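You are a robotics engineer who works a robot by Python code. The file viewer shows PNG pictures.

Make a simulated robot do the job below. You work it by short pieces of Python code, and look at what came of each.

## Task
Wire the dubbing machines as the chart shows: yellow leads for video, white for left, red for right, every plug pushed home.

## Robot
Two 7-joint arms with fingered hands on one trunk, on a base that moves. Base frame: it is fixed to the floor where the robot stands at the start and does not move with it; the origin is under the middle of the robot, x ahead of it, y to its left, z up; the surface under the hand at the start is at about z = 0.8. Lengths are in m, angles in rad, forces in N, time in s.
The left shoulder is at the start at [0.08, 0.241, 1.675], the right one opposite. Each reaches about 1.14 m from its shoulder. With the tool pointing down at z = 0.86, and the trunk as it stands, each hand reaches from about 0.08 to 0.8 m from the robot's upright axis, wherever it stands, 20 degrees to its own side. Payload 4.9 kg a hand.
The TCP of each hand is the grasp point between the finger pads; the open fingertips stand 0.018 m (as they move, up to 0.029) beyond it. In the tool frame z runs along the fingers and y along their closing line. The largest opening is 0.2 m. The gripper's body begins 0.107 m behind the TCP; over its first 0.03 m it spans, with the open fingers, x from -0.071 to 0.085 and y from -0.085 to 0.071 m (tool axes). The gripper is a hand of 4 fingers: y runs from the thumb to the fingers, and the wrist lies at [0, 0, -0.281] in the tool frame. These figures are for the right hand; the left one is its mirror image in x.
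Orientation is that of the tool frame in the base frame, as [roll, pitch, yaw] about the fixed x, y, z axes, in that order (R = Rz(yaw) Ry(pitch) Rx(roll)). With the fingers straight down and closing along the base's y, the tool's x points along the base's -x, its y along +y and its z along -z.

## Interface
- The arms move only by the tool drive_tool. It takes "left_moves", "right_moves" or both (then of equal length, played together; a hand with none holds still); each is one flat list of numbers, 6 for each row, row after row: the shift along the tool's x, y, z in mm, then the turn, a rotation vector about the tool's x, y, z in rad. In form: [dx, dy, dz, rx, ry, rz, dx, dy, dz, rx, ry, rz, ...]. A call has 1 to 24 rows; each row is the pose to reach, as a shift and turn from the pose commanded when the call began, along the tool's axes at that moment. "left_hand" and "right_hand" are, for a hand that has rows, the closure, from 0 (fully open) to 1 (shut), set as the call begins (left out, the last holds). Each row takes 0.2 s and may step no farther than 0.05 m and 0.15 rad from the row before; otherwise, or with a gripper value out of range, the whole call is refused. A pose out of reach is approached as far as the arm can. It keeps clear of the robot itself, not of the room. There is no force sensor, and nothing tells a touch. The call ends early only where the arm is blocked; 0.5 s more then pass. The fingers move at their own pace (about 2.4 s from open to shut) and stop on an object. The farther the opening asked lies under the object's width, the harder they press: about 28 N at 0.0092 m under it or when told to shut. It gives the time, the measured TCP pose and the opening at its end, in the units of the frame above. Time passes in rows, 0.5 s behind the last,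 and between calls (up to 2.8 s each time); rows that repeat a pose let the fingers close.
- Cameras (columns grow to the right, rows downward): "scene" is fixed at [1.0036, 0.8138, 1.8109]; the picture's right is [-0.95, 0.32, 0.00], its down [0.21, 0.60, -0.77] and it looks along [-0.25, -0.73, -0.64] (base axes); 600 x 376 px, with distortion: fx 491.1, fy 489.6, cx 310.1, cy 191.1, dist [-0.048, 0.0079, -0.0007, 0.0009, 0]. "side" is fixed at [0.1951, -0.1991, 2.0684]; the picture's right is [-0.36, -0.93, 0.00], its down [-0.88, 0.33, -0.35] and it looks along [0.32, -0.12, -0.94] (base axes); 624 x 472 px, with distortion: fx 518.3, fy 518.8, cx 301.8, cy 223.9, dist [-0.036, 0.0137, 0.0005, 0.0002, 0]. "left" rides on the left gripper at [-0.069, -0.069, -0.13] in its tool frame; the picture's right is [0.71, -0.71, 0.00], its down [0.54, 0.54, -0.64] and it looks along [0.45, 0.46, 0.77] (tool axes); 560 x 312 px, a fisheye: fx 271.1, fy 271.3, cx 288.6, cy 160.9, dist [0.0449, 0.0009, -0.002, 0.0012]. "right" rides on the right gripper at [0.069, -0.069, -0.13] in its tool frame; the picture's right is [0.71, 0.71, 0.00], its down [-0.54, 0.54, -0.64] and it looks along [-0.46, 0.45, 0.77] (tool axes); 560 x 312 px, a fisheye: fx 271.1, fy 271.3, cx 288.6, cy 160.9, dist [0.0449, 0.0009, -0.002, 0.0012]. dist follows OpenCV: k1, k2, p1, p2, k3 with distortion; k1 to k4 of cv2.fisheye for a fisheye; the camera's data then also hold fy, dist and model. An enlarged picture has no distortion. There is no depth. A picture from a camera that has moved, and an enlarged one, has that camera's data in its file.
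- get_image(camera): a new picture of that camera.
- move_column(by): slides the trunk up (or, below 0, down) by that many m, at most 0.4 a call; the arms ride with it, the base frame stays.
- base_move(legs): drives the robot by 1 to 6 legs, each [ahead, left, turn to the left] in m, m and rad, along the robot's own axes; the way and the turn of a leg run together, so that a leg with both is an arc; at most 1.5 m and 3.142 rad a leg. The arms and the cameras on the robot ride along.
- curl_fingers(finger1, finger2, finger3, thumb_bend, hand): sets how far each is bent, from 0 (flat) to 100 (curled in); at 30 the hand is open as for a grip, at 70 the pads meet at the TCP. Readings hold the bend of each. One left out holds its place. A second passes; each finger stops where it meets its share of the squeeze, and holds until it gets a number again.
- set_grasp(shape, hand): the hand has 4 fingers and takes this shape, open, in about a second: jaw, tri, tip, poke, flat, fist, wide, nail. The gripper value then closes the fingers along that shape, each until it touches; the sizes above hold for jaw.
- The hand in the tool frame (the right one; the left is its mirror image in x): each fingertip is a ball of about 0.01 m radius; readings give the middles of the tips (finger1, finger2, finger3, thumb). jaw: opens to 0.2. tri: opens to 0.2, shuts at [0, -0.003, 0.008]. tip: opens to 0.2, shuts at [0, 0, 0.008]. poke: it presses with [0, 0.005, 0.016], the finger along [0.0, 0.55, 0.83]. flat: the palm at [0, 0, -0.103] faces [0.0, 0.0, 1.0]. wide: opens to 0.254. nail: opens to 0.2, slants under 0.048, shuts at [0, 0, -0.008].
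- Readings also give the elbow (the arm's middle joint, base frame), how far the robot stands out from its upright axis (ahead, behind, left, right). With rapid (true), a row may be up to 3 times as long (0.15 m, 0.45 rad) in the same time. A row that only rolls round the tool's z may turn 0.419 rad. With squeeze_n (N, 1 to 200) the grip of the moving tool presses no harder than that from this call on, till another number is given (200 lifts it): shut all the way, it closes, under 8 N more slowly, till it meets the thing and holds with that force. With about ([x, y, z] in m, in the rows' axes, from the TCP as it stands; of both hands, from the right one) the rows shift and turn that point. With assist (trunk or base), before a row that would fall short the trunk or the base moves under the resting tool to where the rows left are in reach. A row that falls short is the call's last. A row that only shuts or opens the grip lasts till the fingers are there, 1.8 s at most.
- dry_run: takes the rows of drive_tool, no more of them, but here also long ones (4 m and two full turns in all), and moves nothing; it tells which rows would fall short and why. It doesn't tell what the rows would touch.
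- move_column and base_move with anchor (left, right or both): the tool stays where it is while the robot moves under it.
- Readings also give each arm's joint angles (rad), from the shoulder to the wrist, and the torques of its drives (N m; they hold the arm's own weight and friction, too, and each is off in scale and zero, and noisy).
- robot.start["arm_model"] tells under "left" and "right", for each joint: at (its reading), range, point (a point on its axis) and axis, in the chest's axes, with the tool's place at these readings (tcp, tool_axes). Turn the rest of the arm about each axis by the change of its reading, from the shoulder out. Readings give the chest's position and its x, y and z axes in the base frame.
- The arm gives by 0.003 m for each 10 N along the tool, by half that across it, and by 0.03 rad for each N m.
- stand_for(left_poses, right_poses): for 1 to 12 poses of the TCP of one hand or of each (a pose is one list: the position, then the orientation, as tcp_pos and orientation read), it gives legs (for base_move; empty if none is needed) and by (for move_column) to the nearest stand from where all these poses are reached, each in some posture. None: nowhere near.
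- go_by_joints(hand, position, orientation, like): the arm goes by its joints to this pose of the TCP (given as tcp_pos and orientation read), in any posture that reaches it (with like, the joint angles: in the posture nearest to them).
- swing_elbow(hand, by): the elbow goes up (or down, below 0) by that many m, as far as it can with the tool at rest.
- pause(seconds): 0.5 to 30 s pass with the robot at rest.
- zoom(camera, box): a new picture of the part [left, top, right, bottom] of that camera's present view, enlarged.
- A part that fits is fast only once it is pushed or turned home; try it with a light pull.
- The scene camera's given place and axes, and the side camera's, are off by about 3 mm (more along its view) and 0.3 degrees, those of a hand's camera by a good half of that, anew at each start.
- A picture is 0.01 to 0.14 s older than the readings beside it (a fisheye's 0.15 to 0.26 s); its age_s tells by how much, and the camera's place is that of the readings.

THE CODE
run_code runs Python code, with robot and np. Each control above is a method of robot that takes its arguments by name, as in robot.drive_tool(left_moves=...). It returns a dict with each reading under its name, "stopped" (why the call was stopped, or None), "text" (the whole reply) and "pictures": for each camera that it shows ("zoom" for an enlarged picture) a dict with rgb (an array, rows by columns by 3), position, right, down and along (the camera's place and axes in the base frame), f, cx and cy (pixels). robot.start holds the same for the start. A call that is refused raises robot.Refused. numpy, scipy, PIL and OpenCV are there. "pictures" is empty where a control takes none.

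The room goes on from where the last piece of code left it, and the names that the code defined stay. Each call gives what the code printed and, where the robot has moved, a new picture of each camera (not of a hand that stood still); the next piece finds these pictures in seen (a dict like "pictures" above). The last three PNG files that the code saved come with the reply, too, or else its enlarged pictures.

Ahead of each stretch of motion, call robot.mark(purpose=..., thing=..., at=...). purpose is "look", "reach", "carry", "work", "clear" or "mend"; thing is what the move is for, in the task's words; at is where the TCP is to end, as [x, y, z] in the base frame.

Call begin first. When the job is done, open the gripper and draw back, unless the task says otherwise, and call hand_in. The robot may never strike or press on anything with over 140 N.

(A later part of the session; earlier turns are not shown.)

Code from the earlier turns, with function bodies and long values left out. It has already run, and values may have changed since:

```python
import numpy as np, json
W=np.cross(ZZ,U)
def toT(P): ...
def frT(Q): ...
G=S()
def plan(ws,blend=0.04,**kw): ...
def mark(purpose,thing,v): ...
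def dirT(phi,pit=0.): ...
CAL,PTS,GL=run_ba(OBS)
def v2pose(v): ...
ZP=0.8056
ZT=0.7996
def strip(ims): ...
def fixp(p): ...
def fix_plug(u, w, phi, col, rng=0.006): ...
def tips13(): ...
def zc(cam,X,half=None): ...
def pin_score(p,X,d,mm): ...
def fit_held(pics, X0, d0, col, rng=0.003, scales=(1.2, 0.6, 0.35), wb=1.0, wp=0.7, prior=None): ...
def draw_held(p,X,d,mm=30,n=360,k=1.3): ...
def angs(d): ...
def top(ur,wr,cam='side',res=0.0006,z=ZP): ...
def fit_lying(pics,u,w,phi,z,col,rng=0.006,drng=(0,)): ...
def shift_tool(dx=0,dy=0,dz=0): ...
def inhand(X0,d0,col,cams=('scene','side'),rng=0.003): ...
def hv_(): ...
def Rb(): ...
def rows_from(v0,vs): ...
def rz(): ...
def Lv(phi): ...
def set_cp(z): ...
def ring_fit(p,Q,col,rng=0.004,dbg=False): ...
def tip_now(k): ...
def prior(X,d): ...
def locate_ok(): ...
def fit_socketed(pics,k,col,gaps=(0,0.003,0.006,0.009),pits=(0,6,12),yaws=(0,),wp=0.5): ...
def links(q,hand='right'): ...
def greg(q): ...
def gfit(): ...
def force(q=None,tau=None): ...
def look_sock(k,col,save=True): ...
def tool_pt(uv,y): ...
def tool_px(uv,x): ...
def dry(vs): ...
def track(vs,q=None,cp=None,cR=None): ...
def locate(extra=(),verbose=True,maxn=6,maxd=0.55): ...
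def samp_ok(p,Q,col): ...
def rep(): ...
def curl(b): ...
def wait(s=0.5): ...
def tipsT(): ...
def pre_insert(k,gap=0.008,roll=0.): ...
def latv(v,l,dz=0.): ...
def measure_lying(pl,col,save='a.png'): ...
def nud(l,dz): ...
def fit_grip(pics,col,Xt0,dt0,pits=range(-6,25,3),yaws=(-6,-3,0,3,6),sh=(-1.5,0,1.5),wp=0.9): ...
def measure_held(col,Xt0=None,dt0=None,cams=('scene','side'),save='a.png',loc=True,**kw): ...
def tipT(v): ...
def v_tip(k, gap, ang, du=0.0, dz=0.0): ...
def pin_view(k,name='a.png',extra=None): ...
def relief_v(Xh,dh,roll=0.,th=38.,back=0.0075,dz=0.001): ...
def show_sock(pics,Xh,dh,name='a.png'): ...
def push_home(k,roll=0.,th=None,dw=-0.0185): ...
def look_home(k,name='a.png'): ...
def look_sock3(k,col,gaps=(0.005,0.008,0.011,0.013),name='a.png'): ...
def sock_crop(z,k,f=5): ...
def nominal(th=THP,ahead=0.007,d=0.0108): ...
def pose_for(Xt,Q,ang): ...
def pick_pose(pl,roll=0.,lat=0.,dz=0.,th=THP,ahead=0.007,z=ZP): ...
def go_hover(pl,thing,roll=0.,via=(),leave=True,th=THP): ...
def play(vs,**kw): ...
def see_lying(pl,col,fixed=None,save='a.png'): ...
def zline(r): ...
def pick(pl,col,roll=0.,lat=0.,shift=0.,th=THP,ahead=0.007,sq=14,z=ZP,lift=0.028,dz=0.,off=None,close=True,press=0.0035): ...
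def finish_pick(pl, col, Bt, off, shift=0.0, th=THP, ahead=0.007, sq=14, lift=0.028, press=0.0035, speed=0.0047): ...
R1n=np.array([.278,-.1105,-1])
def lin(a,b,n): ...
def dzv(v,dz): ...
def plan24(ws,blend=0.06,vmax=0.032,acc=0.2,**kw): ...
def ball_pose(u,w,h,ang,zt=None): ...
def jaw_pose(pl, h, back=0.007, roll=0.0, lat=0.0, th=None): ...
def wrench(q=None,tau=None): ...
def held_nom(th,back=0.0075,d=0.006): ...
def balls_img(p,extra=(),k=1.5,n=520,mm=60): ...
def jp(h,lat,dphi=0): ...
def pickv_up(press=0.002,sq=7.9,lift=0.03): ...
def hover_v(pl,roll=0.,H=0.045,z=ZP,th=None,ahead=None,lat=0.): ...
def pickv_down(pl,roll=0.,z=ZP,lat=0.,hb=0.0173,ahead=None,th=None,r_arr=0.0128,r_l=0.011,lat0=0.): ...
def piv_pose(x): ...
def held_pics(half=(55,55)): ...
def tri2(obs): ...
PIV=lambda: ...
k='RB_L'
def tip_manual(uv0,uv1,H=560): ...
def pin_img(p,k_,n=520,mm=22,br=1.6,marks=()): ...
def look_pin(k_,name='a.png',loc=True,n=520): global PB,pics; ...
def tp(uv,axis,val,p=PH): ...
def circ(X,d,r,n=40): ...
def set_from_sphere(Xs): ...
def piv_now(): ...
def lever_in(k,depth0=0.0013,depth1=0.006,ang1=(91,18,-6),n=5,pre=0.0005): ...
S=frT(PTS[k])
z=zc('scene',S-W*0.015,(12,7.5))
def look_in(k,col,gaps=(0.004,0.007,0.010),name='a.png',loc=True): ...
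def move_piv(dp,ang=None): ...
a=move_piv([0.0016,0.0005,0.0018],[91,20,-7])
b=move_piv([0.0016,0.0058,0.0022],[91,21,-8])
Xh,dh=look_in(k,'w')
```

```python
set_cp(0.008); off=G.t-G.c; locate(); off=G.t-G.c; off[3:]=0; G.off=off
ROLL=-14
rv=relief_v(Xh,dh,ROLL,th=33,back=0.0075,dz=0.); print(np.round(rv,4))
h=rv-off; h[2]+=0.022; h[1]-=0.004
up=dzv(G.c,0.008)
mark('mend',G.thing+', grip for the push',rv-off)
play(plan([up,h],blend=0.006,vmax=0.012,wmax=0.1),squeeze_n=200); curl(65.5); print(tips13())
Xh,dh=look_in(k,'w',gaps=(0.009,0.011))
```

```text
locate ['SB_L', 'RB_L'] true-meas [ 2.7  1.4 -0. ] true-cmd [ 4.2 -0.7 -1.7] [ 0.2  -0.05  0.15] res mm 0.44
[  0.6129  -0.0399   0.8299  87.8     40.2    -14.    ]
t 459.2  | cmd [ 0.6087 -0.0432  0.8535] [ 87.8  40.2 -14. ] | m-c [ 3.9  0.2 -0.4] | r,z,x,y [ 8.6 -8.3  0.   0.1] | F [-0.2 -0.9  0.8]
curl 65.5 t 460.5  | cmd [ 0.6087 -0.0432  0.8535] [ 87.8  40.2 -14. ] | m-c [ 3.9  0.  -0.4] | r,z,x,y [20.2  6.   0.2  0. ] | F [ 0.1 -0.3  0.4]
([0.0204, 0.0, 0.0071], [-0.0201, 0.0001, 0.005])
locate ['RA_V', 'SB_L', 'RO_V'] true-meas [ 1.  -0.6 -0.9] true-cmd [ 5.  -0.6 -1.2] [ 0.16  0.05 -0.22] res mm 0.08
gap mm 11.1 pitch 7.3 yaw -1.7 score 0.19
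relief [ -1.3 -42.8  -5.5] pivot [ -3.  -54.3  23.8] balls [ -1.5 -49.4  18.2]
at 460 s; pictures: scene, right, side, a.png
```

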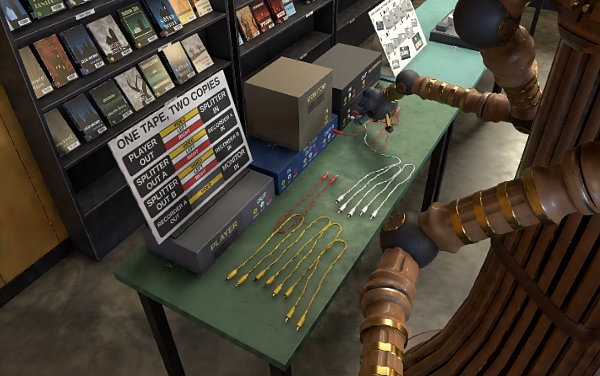

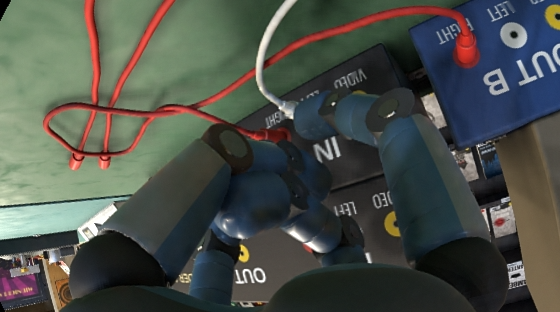

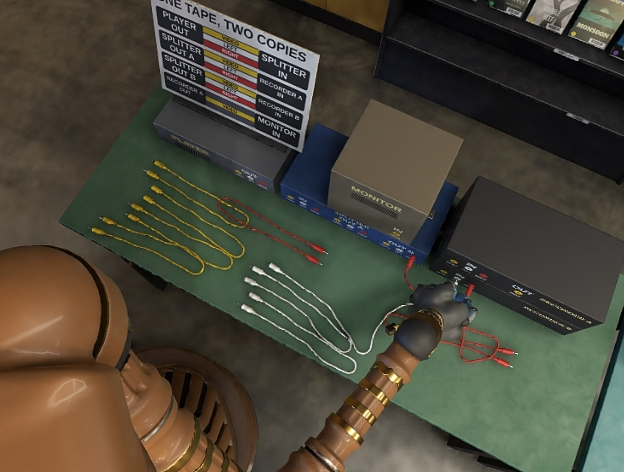

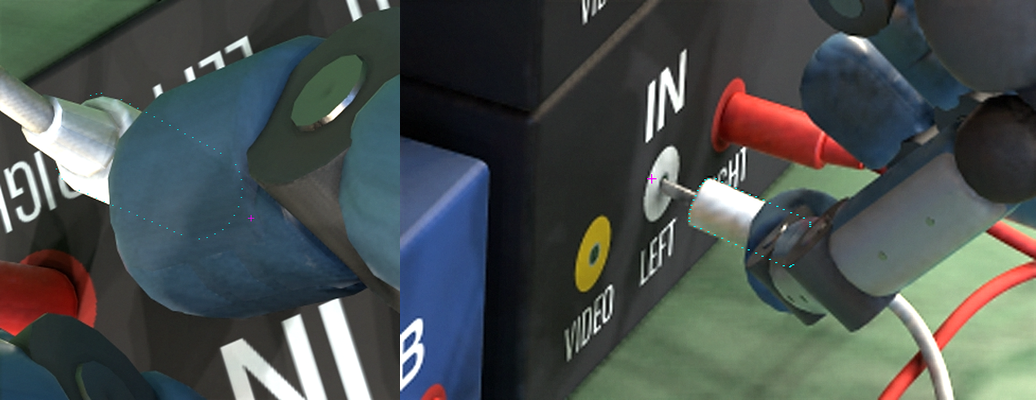

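```python
Xh,dh=look_sock3(k,'w',gaps=(0.009,0.011),name='b.png')
off=G.t-G.c; off[3:]=0; G.off=off
rv=relief_v(Xh,dh,ROLL,th=31,back=0.0072,dz=-0.0005); print(np.round(rv,4),np.round((rv[:3]-PTS[k])*1000,1))
v=rv-off
mark('reach',G.thing+', grip for the push',v); play(plan([dzv(v,0.008),v],blend=0.005,vmax=0.01)); print(tips13())
Xh,dh=look_sock3(k,'w',gaps=(0.009,0.011),name='a.png')
```

```text
locate ['RA_V', 'SB_L', 'RO_V'] true-meas [ 1.  -0.6 -0.9] true-cmd [ 5.  -0.6 -1.2] [ 0.16  0.05 -0.22] res mm 0.08
gap mm 10.5 pitch 10.4 yaw 1.8 score 0.24
relief in tool [  4.  -12.   29.9] tips [-0.0015 -0.0494  0.0182]
[  0.616   -0.0385   0.8271  91.8     41.4    -14.    ] [  1.3 -42.9  -8.4]
t 462.0  | cmd [ 0.611  -0.0379  0.8284] [ 91.8  41.4 -14. ] | m-c [ 3.3 -1.5 -0.8] | r,z,x,y [23.   8.2  0.7  0.6] | F [ 0.1 -0.3 -0.9]
([0.0237, 0.0, 0.0078], [-0.0223, 0.0011, 0.0086])
locate ['RA_V', 'RB_L', 'SB_L', 'RA_R', 'RO_V'] true-meas [ 2.5 -0.2  0.8] true-cmd [ 5.8 -1.7 -0. ] [-0.14 -0.13 -0.19] res mm 0.22
gap mm 10.7 pitch 8.4 yaw -0.8 score 0.37
relief in tool [2.5 1.1 7.2] tips [ 0.0014 -0.0435 -0.0071]
at 462 s; pictures: scene, right, side, b.png, a.png
```

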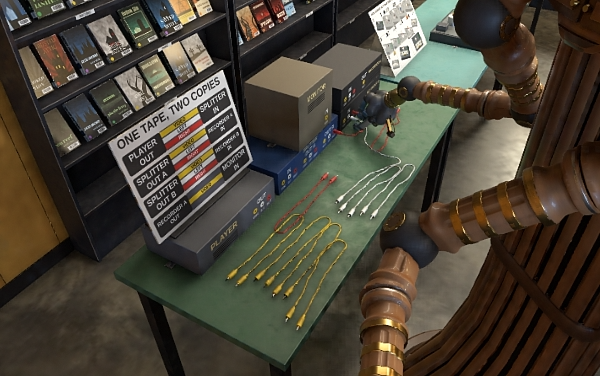

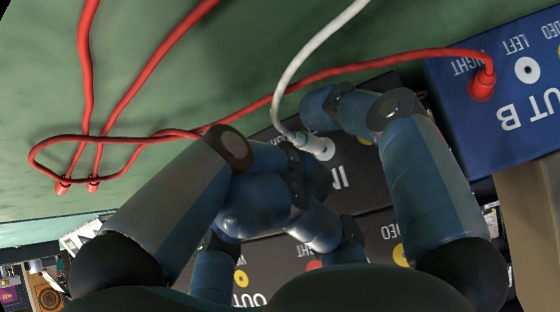

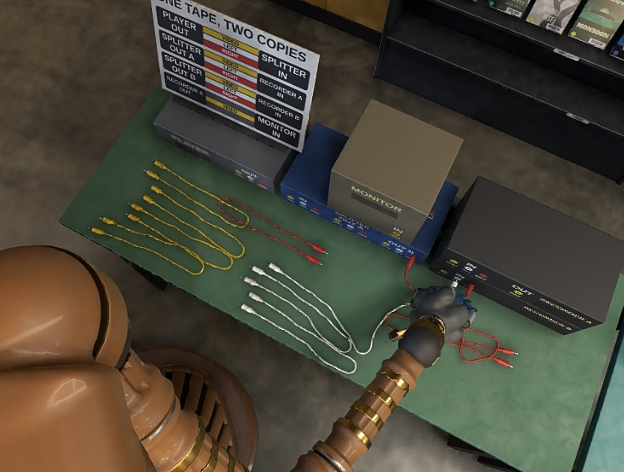

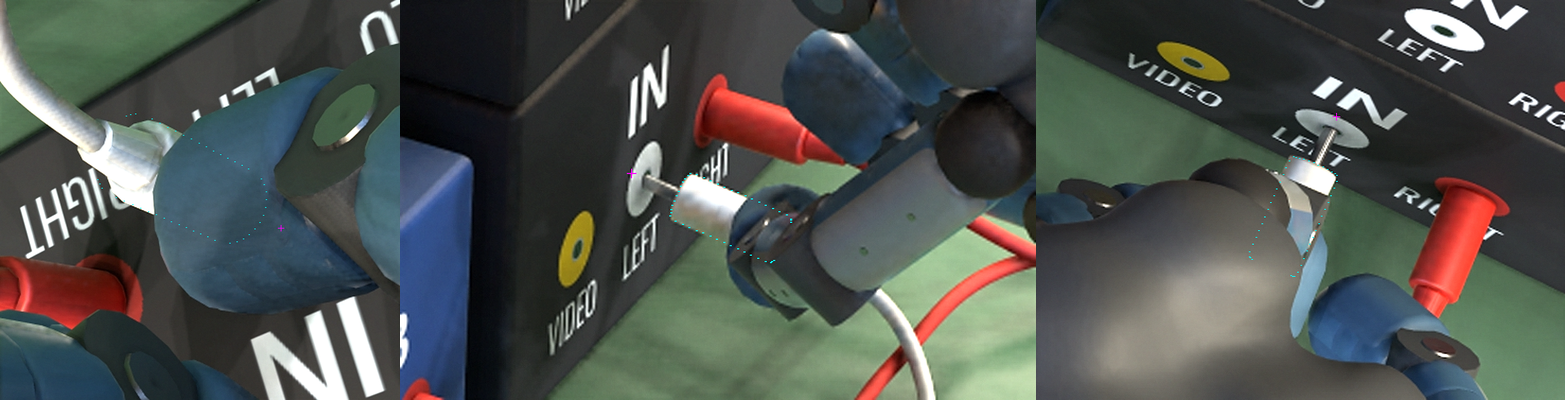

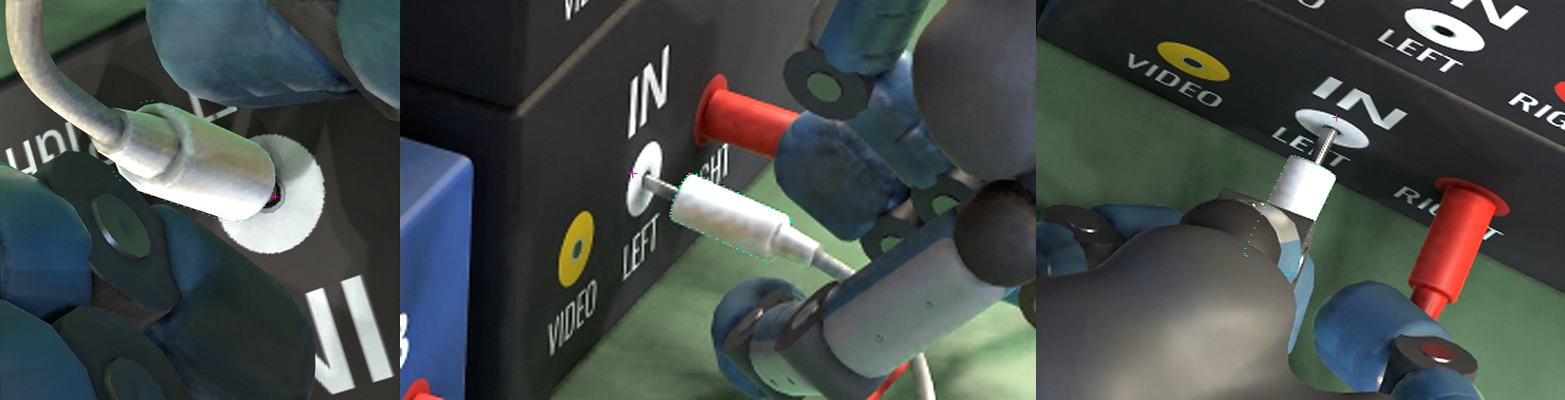

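```python
v=G.c.copy(); v[0]-=0.001; play([v]); curl(70); print(tips13())
def balls_cmd(k):
    # true place of the balls' middle relative to the socket, from the commanded pose and the last offset
    P,R=v2pose(G.c+G.off); return toT(P+R@np.array([rz()[2],0,0.008]))-PTS[k]
b0=balls_cmd(k); print(np.round(b0*1000,1))
c0=G.c.copy(); a=c0.copy(); a[0]-=b0[0]; a[2]+=-b0[2]+0.0008; a[1]+=0.001; a[3]=90; a[4]=34
b=a.copy(); b[1]+=0.007; b[2]+=0.0005
mark('work',G.thing+', push home',b); play(lin(c0,a,3)+lin(a,b,2)); print(tips13())
Xh,dh=look_sock3(k,'w',gaps=(0.003,0.006,0.009),name='a.png')
```

```text
t 462.7  | cmd [ 0.61   -0.0379  0.8284] [ 91.8  41.4 -14. ] | m-c [ 6.3 -1.6 -1.2] | r,z,x,y [23.   8.2  0.7  0.6] | F [-0.5 -1.2  0.5]
curl 70 t 464.0  | cmd [ 0.61   -0.0379  0.8284] [ 91.8  41.4 -14. ] | m-c [ 6.3 -2.3 -1.2] | r,z,x,y [11.2 10.4 -1.1 -0.3] | F [0.4 0.9 0.6]
([0.0101, -0.0009, 0.0103], [-0.0123, 0.0003, 0.0105])
[  1.4 -42.9  -8.1]
t 465.5  | cmd [ 0.6086 -0.0299  0.8378] [ 90.  34. -14.] | m-c [ 5.7 -3.7 -1.8] | r,z,x,y [10.2  8.9  0.3 -1.6] | F [ 0.3  7.2 -0.1]
([0.0105, -0.0016, 0.0089], [-0.0099, -0.0015, 0.0089])
locate ['SB_L', 'RB_L', 'RA_R'] true-meas [-0.1 -0.1  0.4] true-cmd [ 5.7 -3.7 -1.4] [ 0.06 -0.1  -0.19] res mm 0.17
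gap mm 6.2 pitch -2.6 yaw 0.4 score 0.23
relief in tool [-0.9 -0.8  6.5] tips [-0.0003 -0.0389 -0.0008]
at 465 s; pictures: scene, right, side, a.png
```

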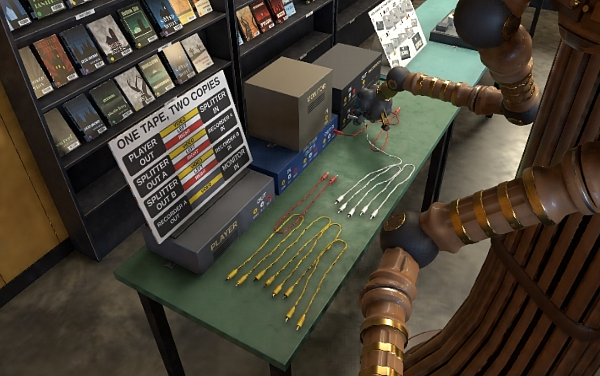

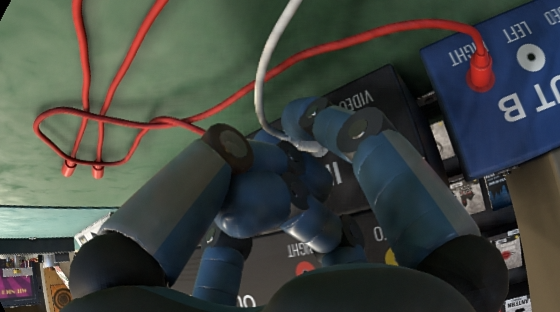

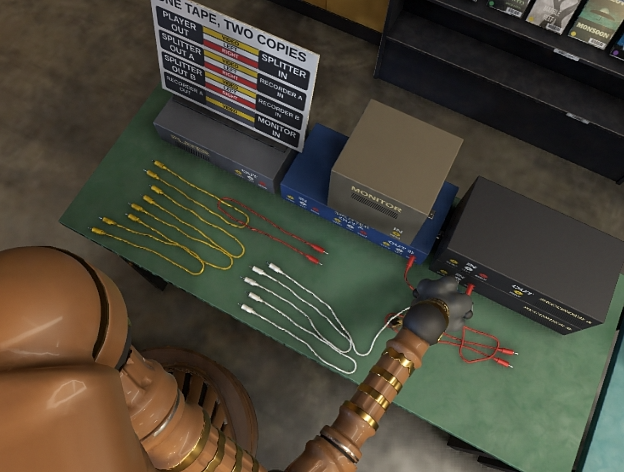

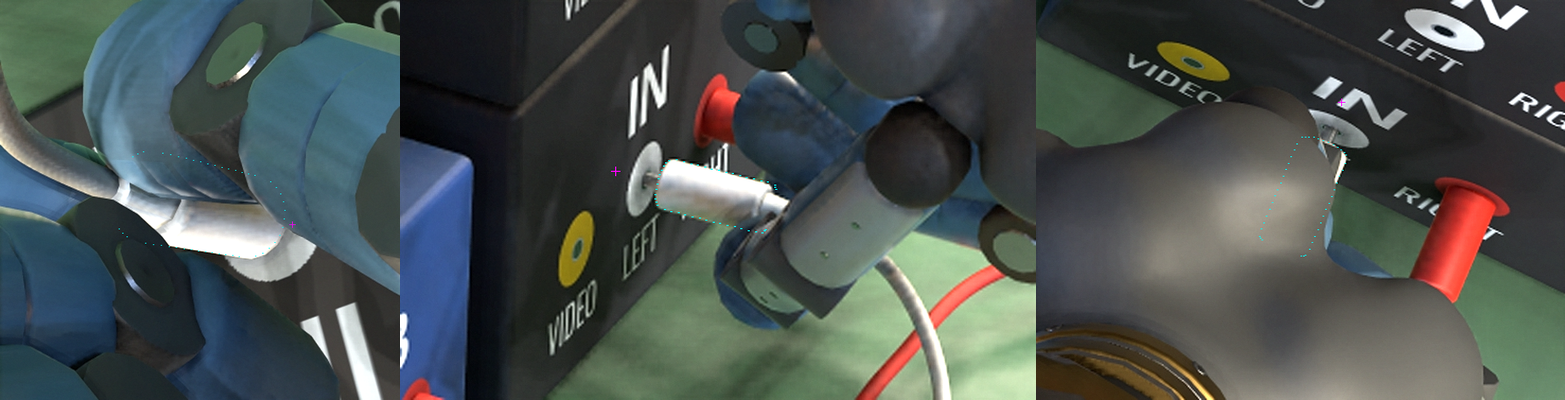

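```python
b=G.c.copy(); b[1]+=0.012; b[2]+=0.0015
play(lin(G.c,b,4)); print(tips13())
look_home(k)
```

```text
t 466.8  | cmd [ 0.6086 -0.0179  0.8393] [ 90.  34. -14.] | m-c [ 3.6  0.1 -0.9] | r,z,x,y [12.8  9.1 -0.1  7.2] | F [0.  2.1 0.8]
([0.0126, 0.0073, 0.0094], [-0.0129, 0.0072, 0.0088])
locate ['RA_V', 'SB_L', 'RB_L', 'RA_R'] true-meas [ 1.7 -1.6 -0.4] true-cmd [ 5.3 -1.5 -1.4] [ 0.1   0.12 -0.16] res mm 0.44
at 467 s; pictures: scene, right, side, a.png
```

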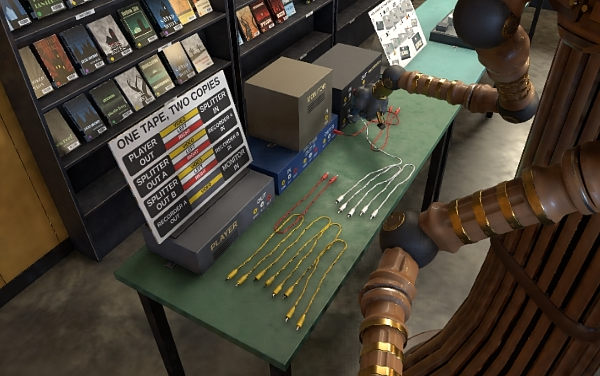

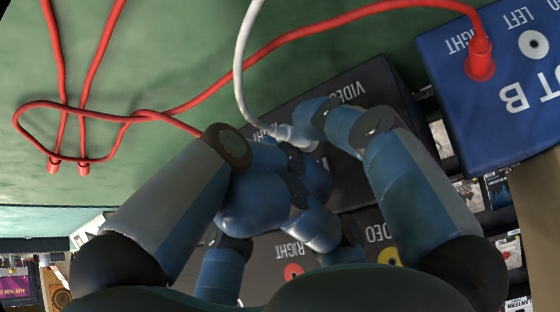

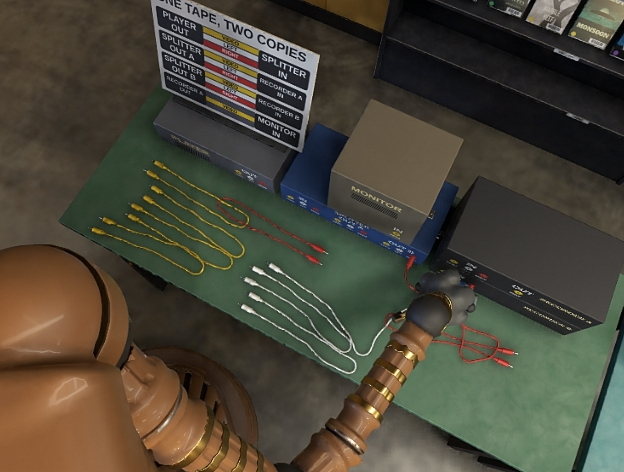

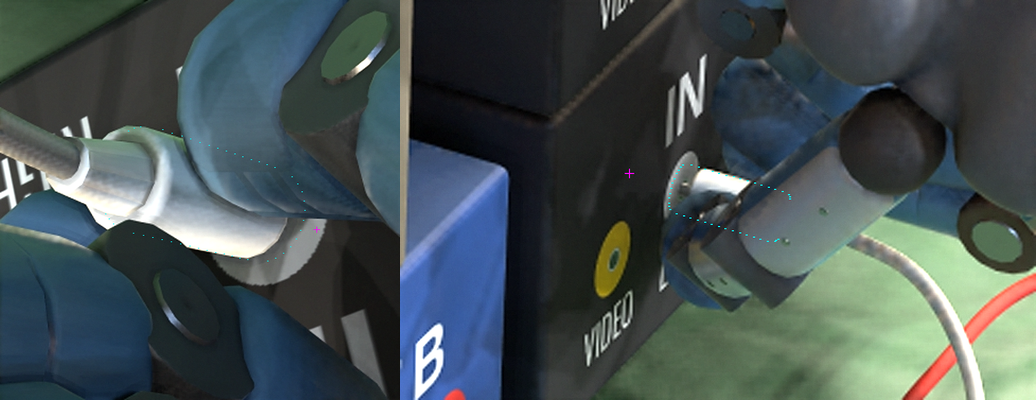

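```python
curl(66.5)
G.off=np.r_[0.0054,-0.0014,-0.0013,0,0,0]
v=np.r_[PTS[k]+[0,-(0.0053+0.026+0.0072),-0.0006],90,36,-14]-G.off
mark('mend',G.thing+', grip for the push',v); play(plan([v],vmax=0.008)); print(tips13())
Xh,dh=look_sock3(k,'w',gaps=(0.004,0.006),name='a.png')
```

```text
curl 66.5 t 468.1  | cmd [ 0.6086 -0.0179  0.8393] [ 90.  34. -14.] | m-c [ 4.8 -0.  -1.5] | r,z,x,y [19.1  7.8  0.3  0.2] | F [ 0.2 -0.1  0.2]
t 469.8  | cmd [ 0.6093 -0.0327  0.8362] [ 90.  36. -14.] | m-c [ 3.4 -0.7 -1.1] | r,z,x,y [19.1  7.8  0.3  0.2] | F [ 0.1 -0.   0. ]
([0.0194, 0.0005, 0.008], [-0.0188, 0.0, 0.0077])
locate ['RA_V', 'SB_L', 'RB_L', 'RA_R', 'RO_V'] true-meas [1.2 0.2 0.2] true-cmd [ 4.6 -0.5 -0.9] [-0.12  0.21 -0.29] res mm 0.22
gap mm 4.7 pitch -0.8 yaw 0.1 score 0.31
relief in tool [-1.  -0.2  7.2] tips [-0.0012 -0.0375 -0.    ]
at 470 s; pictures: scene, right, side, a.png
```

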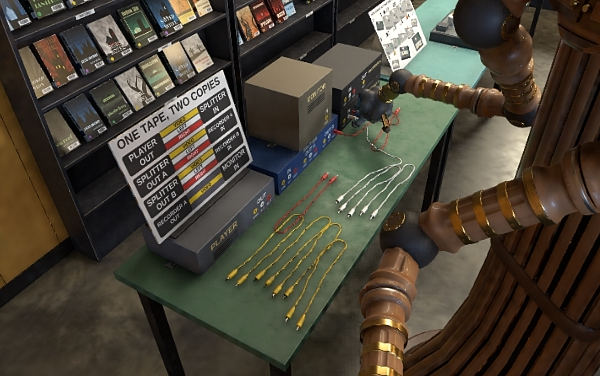

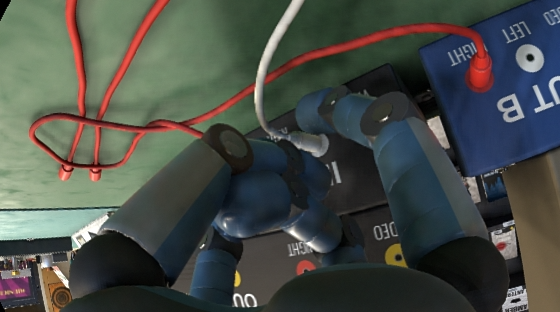

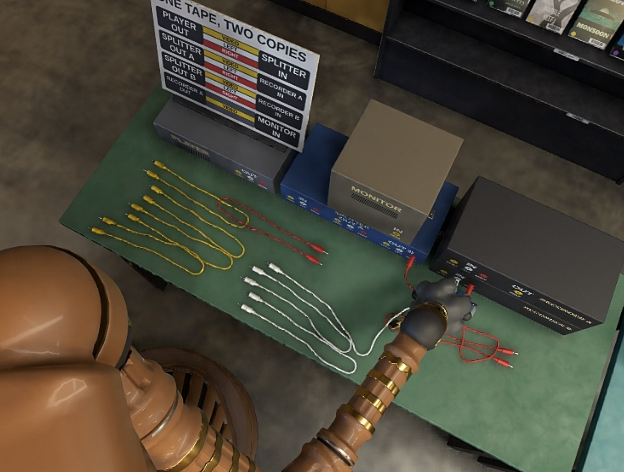

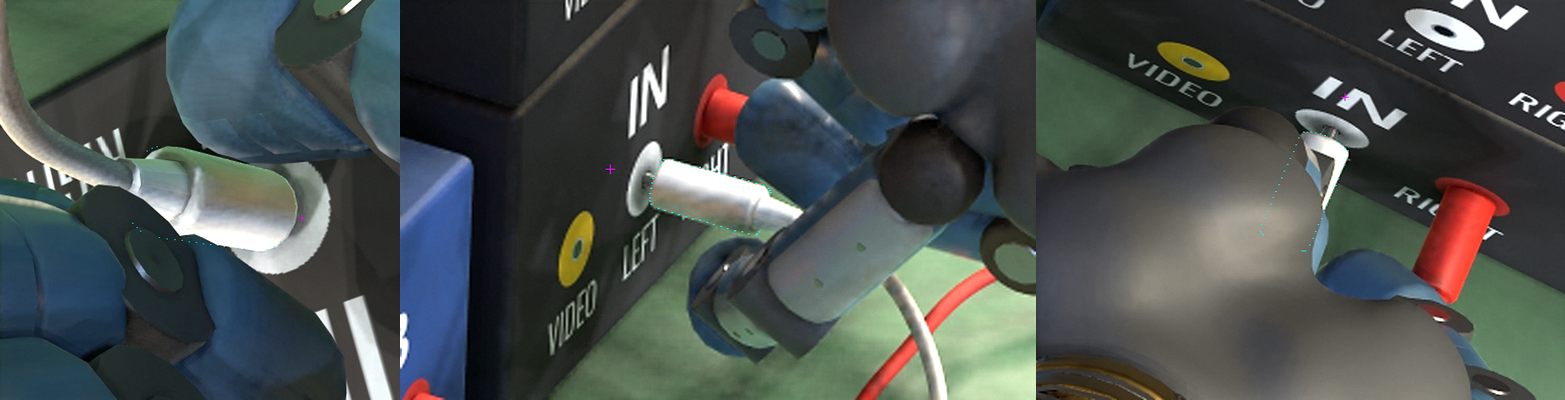

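```python
curl(70); print(tips13()); curl(100); print(tips13())
G.off=np.r_[(G.t-G.c)[:3],0,0,0]
c0=G.c.copy(); a=c0.copy(); a[0]+=0.0008; a[1]+=0.008; a[2]+=0.0012
mark('work',G.thing+', push home',a); play(lin(c0,a,3)); print(tips13())
locate(); print('balls',np.round((np.mean(tipsT(),0)+[0,0,ZT]-PTS[k])*1000,1)); look_home(k)
```

```text
curl 70 t 471.1  | cmd [ 0.6093 -0.0327  0.8362] [ 90.  36. -14.] | m-c [ 5.1 -1.8 -0.5] | r,z,x,y [11.   9.8 -0.  -0.5] | F [ 0.7  3.2 -0.8]
([0.0109, -0.0006, 0.0096], [-0.011, -0.0004, 0.01])
curl 100 t 472.1  | cmd [ 0.6093 -0.0327  0.8362] [ 90.  36. -14.] | m-c [ 5.1 -1.1 -0.7] | r,z,x,y [10.4  9.3 -0.6 -0.3] | F [-0.1  0.6  0.7]
([0.0098, -0.0002, 0.0086], [-0.011, -0.0004, 0.01])
t 472.9  | cmd [ 0.6101 -0.0247  0.8374] [ 90.  36. -14.] | m-c [ 6.1 -5.3 -0.6] | r,z,x,y [11.3  7.9  0.  -4. ] | F [ 0.6  8.5 -0.3]
([0.0113, -0.0048, 0.0079], [-0.0113, -0.0031, 0.0079])
locate ['SB_L', 'RB_L', 'RA_R'] true-meas [-0.6 -0.6 -0.8] true-cmd [ 5.5 -5.9 -1.5] [-0.01 -0.12 -0.2 ] res mm 0.16
balls [  1.5 -38.3  -1.7]
locate ['SB_L', 'RB_L', 'RA_R'] true-meas [-0.6 -0.6 -0.8] true-cmd [ 5.5 -5.9 -1.5] [-0.01 -0.12 -0.2 ] res mm 0.16
at 473 s; pictures: scene, right, side, a.png
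```

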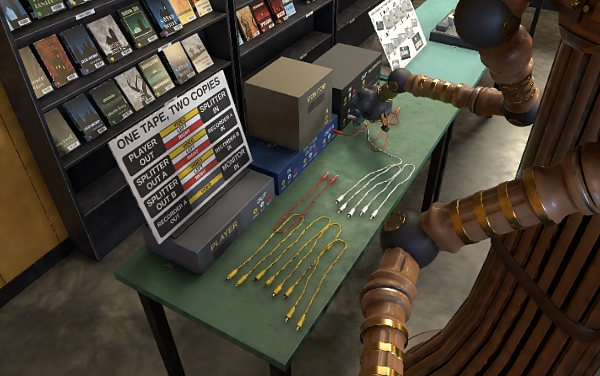

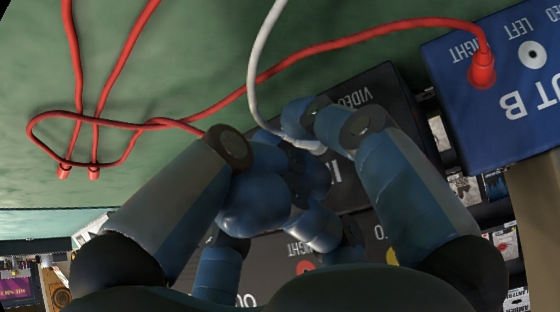

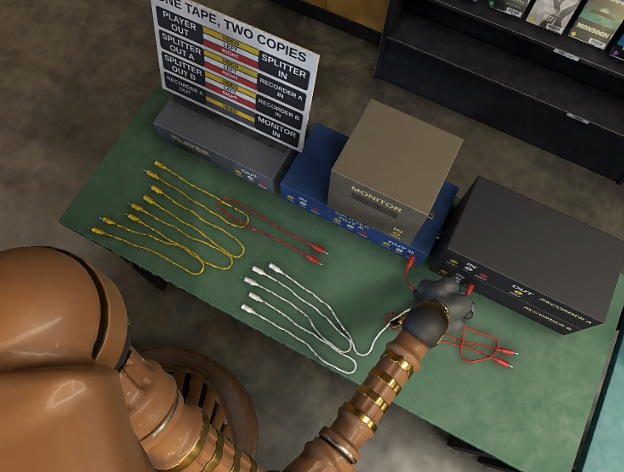

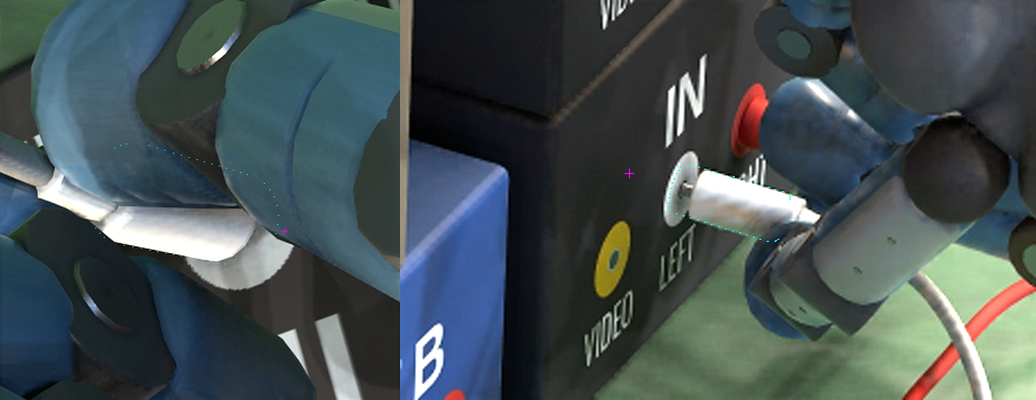

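```python
c0=G.c.copy(); a=c0.copy(); a[0]-=0.001; a[1]+=0.007; a[2]+=0.0021; b=a.copy(); b[1]+=0.005; b[2]+=0.0003
play(lin(c0,a,2)+lin(a,b,2)); print(tips13())
look_home(k); print('balls',np.round((np.mean(tipsT(),0)+[0,0,ZT]-PTS[k])*1000,1))
```

```text
t 474.1  | cmd [ 0.6091 -0.0127  0.8398] [ 90.  36. -14.] | m-c [ 7.  -8.9  0.2] | r,z,x,y [10.2  8.2 -0.1 -7.9] | F [ 2.  17.3 -0.1]
([0.0101, -0.0083, 0.0081], [-0.0103, -0.0075, 0.0083])
locate ['SB_L', 'RB_L', 'RA_R'] true-meas [-0.2  0.8 -0.9] true-cmd [ 6.8 -8.1 -0.8] [-0.17 -0.57 -0.2 ] res mm 0.15
balls [  2.5 -31.5  -1.1]
at 474 s; pictures: scene, right, side, a.png
```

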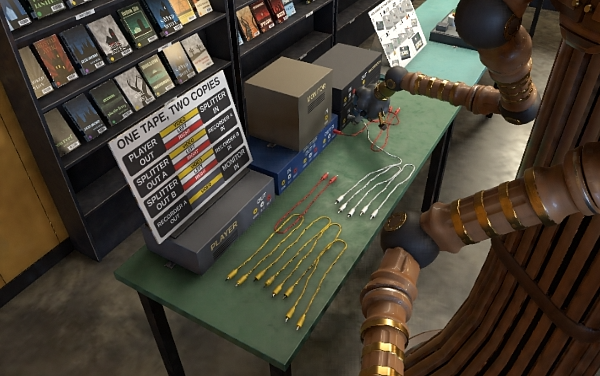

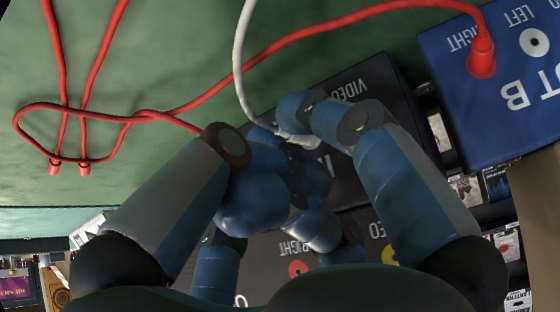

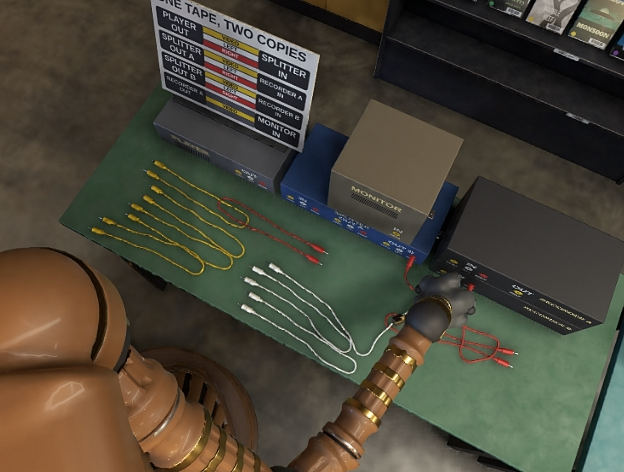

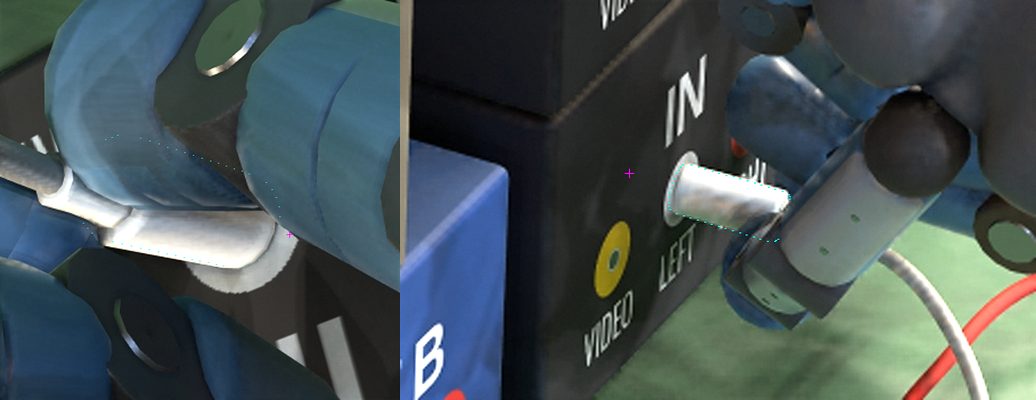

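```python
c0=G.c.copy(); a=c0.copy(); a[1]-=0.0185; a[2]-=0.0038
mark('work',G.thing+', light pull',a); play(lin(c0,a,4)); print(tips13())
look_home(k)
top((0.1,0.9),(-0.34,0.02),res=0.0008).save('b.png')
```

```text
t 475.3  | cmd [ 0.6091 -0.0312  0.836 ] [ 90.  36. -14.] | m-c [ 4.9  0.9 -1.2] | r,z,x,y [10.1  8.5  0.7  1.2] | F [-1.2 -2.4 -0.1]
([0.0108, 0.0013, 0.0093], [-0.0095, 0.0011, 0.0077])
locate ['SB_L', 'RB_L', 'RA_R'] true-meas [ 0.6  0.3 -0.3] true-cmd [ 5.5  1.3 -1.5] [ 0.    0.17 -0.35] res mm 0.17
at 475 s; pictures: scene, right, side, a.png, b.png
```

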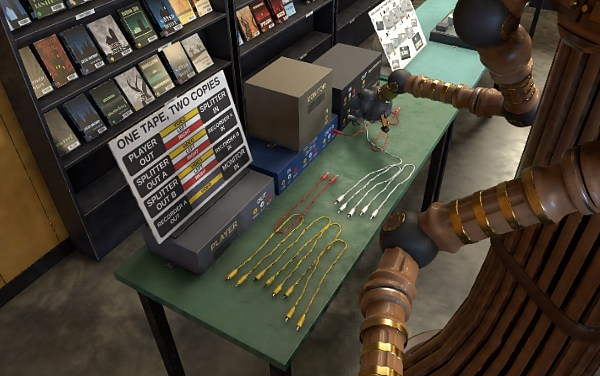

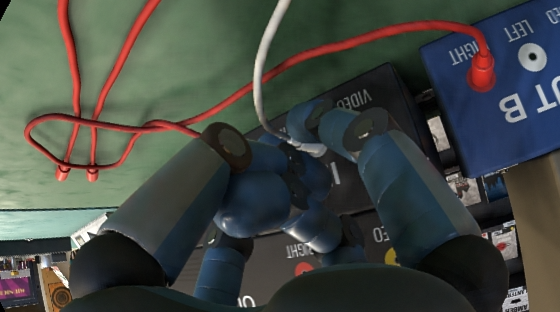

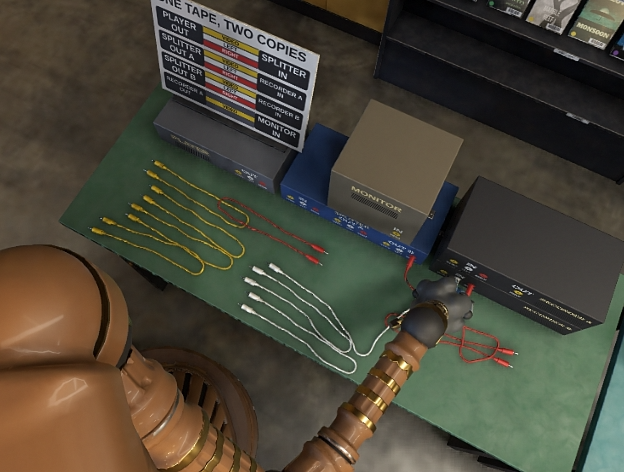

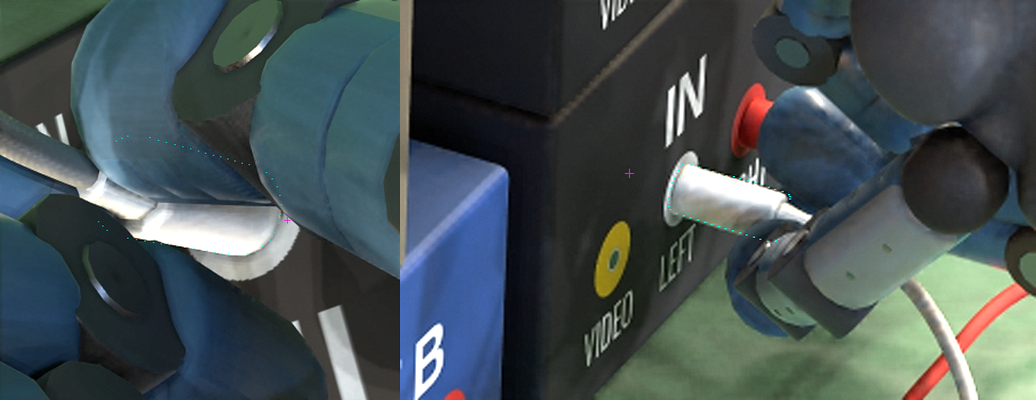

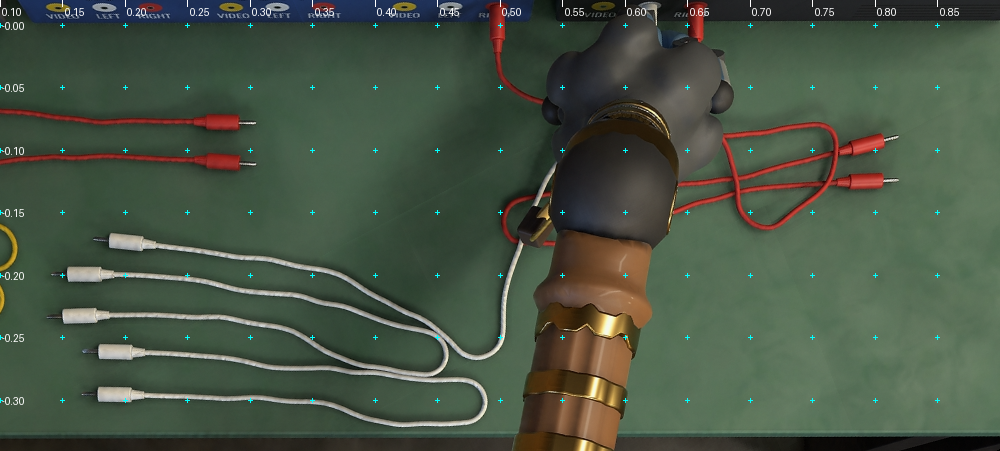

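```python
G.used.add('RB_L'); THV=2.; AH=0.0208
OFFP=np.r_[0.0045,-0.002,-0.002,0,0,0]
def leave_and_hover(pl,thing,roll=0.,via=(),lat=0.,H=0.046,bend=48,off=None,back=0.03,upz=0.035):
    # let go of the seated plug, draw back, go to the next lying plug
    off=OFFP if off is None else off
    up=G.c.copy(); up[:3]+=[0,-back,upz]
    mark('clear',G.thing,up)
    v=G.c.copy(); v[1]+=0.002; play([v],squeeze_n=4); curl(bend)
    play(plan([up]))
    set_cp(0.); G.thing=thing
    h=hover_v(pl,roll,H=H,lat=lat)-off
    vs=plan(list(via)+[h],blend=0.08)
    if not dry(vs): return False
    mark('reach',thing,h); play(vs,squeeze_n=200)
    if rz()[0]<0.11-0.0025*(bend-30)-0.003: wait(0.5)
    return True
def see_plug(pl,col,extra=(),z=ZP,name='a.png'):
    locate(extra=extra)
    X=frT([pl[0],pl[1],z]); p=fixp(zc('right',X,(30,30))); zz=zc('scene',X,(20,12.5))
    x,q=fit_lying([p],*pl,z,col,0.004); print('hand cam',np.round(x,4),round(float(q),2),'vs given',np.round((x-pl)*[1000,1000,1],1))
    Xh,dh,q3=fit_held([p,zz],frT([x[0],x[1],z]),dirT(x[2]),col,rng=0.001); print('two cams',np.round(toT(Xh),4),angs(dh),q3)
    strip([draw_held(a,frT([x[0],x[1],z]),dirT(x[2]),mm=60,n=400,k=1.3) for a in [p,zz]]).save(name); return x
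W1n=fix_plug(0.200,-0.173,174,'w',0.004); W2f=fix_plug(0.168,-0.199,180,'w',0.004); W2n=fix_plug(0.163,-0.232,180,'w',0.004)
if leave_and_hover(W1n,'white lead, second plug',via=[np.array([0.40,-0.14,0.885,130,15,-4])]):
    pl=see_plug(W1n,'w',extra=[(*W1n,'w'),(*W2f,'w'),(*W2n,'w'),(*R1n,'r')])
```

```text
plug [([0.2011, -0.1733, 174.1274], 0.79), ([0.2035, -0.1734, 175.1923], 0.36)]
plug [([0.1675, -0.199, 179.3222], 0.77), ([0.1674, -0.1988, 179.3264], 0.43)]
plug [([0.1638, -0.2323, 181.4114], 0.78), ([0.1649, -0.2323, 182.8237], 0.41)]
t 476.0  | cmd [ 0.6091 -0.0292  0.836 ] [ 90.  36. -14.] | m-c [ 5.3 -0.7 -1.2] | r,z,x,y [11.   8.6 -0.2  0.7] | F [ 0.5 -0.6 -0.8]
curl 48 t 477.3  | cmd [ 0.6091 -0.0292  0.836 ] [ 90.  36. -14.] | m-c [ 4.5 -0.9 -2.2] | r,z,x,y [16.   8.8  0.8  0.8] | F [ 0.1 -0.2  0.2]
t 478.6  | cmd [ 0.6091 -0.0612  0.871 ] [ 90.  36. -14.] | m-c [ 5.3  0.4 -2.5] | r,z,x,y [21.4  8.  -0.4 -0.2] | F [-0.1 -0.1 -0. ]
every row is in reach
t 482.0  | cmd [ 0.2169 -0.1734  0.8383] [174.1   2.    0. ] | m-c [ 4.3 -2.3 -2.4] | r,z,x,y [64.2  7.9  0.1 -0.2] | F [0.1 0.2 0.7]
locate ['SA_L', 'SA_R', 'SI_V', 'plug', 'plug', 'plug', 'plug'] true-meas [ 0.2 -1.3 -0.8] true-cmd [ 4.5 -3.7 -3.2] [-0.31  0.04 -0.31] res mm 0.81
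hand cam [  0.2009  -0.1735 173.8184] 0.77 vs given [-0.2 -0.2 -0.3]
two cams [ 0.2009 -0.1734  0.8055] [174.3   0.3] [(np.float32(0.76), np.float32(0.63)), (np.float32(0.37), np.float32(0.35))]
at 482 s; pictures: scene, right, side, a.png
```

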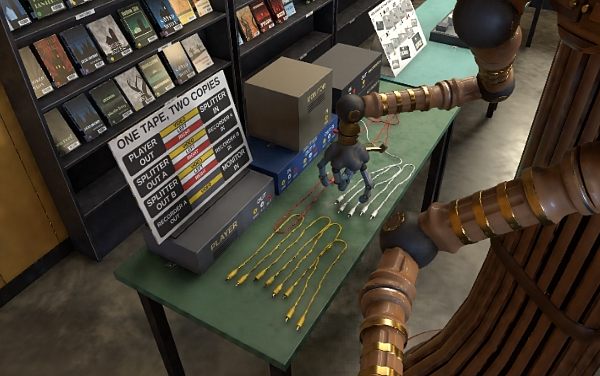

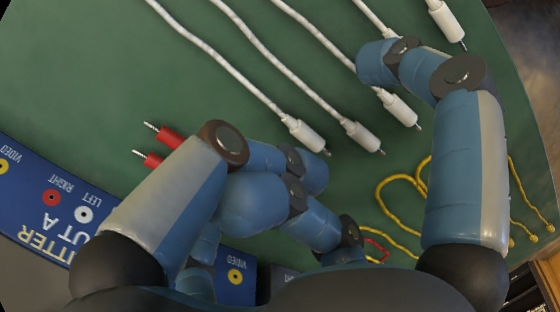

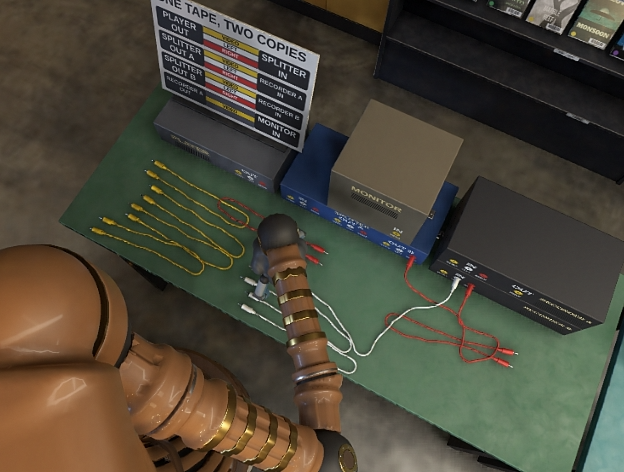

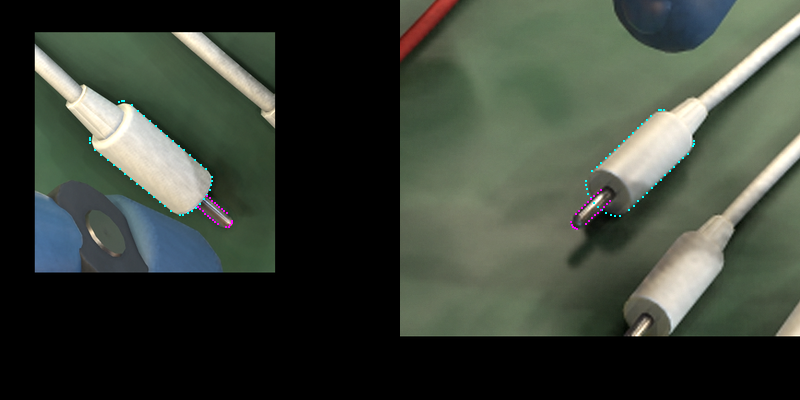

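```python
def pick_down(pl,roll=0.,hb=0.0133,lat=0.,lat0=0.,ahead=None,th=None,typ=None,r_arr=0.0132):
    th=THV if th is None else th; ahead=AH if ahead is None else ahead
    off=G.t-G.c; off[3:]=0
    if typ is not None: off[:3]=0.6*off[:3]+0.4*np.array(typ)
    G.offp=off.copy()
    at=lambda H_,l=0.: pick_pose(pl,roll,lat+l,dz=H_-0.0168,th=th,ahead=ahead,z=ZP)-off
    H=hb-0.0097+0.0093; G.at=at; mark('reach',G.thing,at(H))
    play([at(0.043,lat0)],squeeze_n=7.9); curl(100)
    r=rz()[0]; n=int(np.clip(round(((r-0.0255)/0.0152-0.5)/0.2),1,9))
    play(lin(G.c,at(0.029),n))
    r=rz()[0]; n=int(np.clip(round(((r-r_arr)/0.0042-0.25)/0.2),2,20))
    play(lin(G.c,at(H),n)+[at(H)],squeeze_n=1)
def pick_up(col,press=0.0004,lift=0.028,dp=(0,0,0),sq=5):
    P_=dzv(G.c,-press); play([P_],squeeze_n=sq); curl(100); print(tips13())
    Lf=dzv(P_,lift); Lf[:3]+=dp; mark('carry',G.thing,Lf)
    play([P_+(Lf-P_)*x for x in (0.1,0.3,0.55,0.8,1)]); print(tips13())
    G.xm=rz()[2]; G.zp=rz()[1]+0.007
    Xh,dh,_=measure_held(col,*held_nom(2,0.021,0.007),cams=('scene',),pits=(-12,-8,-4,0,4,8),yaws=(-4,0,4),sh=(-1.5,0,1.5))
def show_down(pl,extra=(),z=ZP,name='b.png'):
    locate(extra=extra); X=frT([pl[0],pl[1],z]); dh=dirT(pl[2])
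    print('balls',[np.round(t*1000,1) for t in tipsT()],'rear face in tool',np.round(G.tR.T@(X-dh*0.013-G.tP)*1000,1))
    strip([draw_held(a,X,dh,mm=65,n=360,k=1.4) for a in [fixp(zc('right',X-dh*0.01,(40,40))),zc('scene',X,(20,12.5))]]).save(name)
TYP=[0.0043,-0.0023,-0.0021]
pick_down(pl,roll=1.5,typ=TYP)
show_down(pl,extra=[(*W2f,'w'),(*W2n,'w')])
if 0.0098<rz()[0]<0.0138 and force()[2]>-2.5: pick_up('w')
```

```text
t 482.7  | cmd [ 0.2168 -0.1726  0.8361] [173.8   2.    1.5] | m-c [ 1.9 -1.8 -3.1] | r,z,x,y [64.2  7.9  0.1 -0.2] | F [ 0.6 -0.1  1.2]
curl 100 t 483.9  | cmd [ 0.2168 -0.1726  0.8361] [173.8   2.    1.5] | m-c [ 2.5 -1.7 -2.7] | r,z,x,y [49.4  7.2  0.3 -0.1] | F [0.2 0.1 0.3]
t 485.4  | cmd [ 0.2168 -0.1726  0.8221] [173.8   2.    1.5] | m-c [ 4.5 -2.3 -2.3] | r,z,x,y [26.9 -0.8  0.5  0.2] | F [ 0.2  0.5 -0.1]
t 489.1  | cmd [ 0.2168 -0.1726  0.806 ] [173.8   2.    1.5] | m-c [ 4.8 -1.3 -1.1] | r,z,x,y [10.4 -8.1 -0.5 -0.2] | F [0.  0.1 0.4]
locate ['SA_L', 'SA_R'] true-meas [-0.3 -0.1 -0.5] true-cmd [ 4.5 -1.3 -1.5] [ 0.18 -0.18 -0.04] res mm 0.02
balls [array([ 220.4, -183.6,   13.2]), array([ 223.3, -163. ,   12.6])] rear face in tool [ 1.8  7.4 -0.9]
t 489.6  | cmd [ 0.2168 -0.1726  0.8056] [173.8   2.    1.5] | m-c [ 4.9 -1.6 -1. ] | r,z,x,y [ 9.8 -8.3  0.1  0.2] | F [-0.5  0.2 -0.8]
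curl 100 t 490.4  | cmd [ 0.2168 -0.1726  0.8056] [173.8   2.    1.5] | m-c [ 5.2 -1.5 -0.8] | r,z,x,y [10.1 -7.6  0.4  0. ] | F [-0.4  0.4 -1.4]
([0.0105, 0.0, -0.0068], [-0.0097, 0.0001, -0.0085])
t 491.9  | cmd [ 0.2168 -0.1726  0.8336] [173.8   2.    1.5] | m-c [ 3.  -2.5 -1. ] | r,z,x,y [10.1 -7.6  0.4  0. ] | F [ 0.1 -0.2  0.9]
([0.0105, 0.0, -0.0068], [-0.0097, 0.0001, -0.0085])
locate ['SA_L', 'SA_R', 'SI_V'] true-meas [ 1.1 -0.4 -0.1] true-cmd [ 4.1 -2.9 -1.1] [ 0.26 -0.15 -0.12] res mm 0.08
plug [ 0.2005 -0.1734  0.8333] [176.1   4.5] tool [ 0.1 20.6 -0.1] [ 0.037  0.998 -0.045] ahead of balls 20.3 below 8.4 [(0.15, 0.26), (-0.05, 0.47)] [(np.float64(-0.287), [-0.1, 0.2, -0.3, 4.6, 2.1]), (np.float64(-0.287), [-0.1, 0.2, -0.4, 4.9, 2.3]), (np.float64(-0.287), [-1.0, 1.4, 0.4, 0.2, -0.3])]
at 492 s; pictures: scene, right, side, b.png, a.png
```

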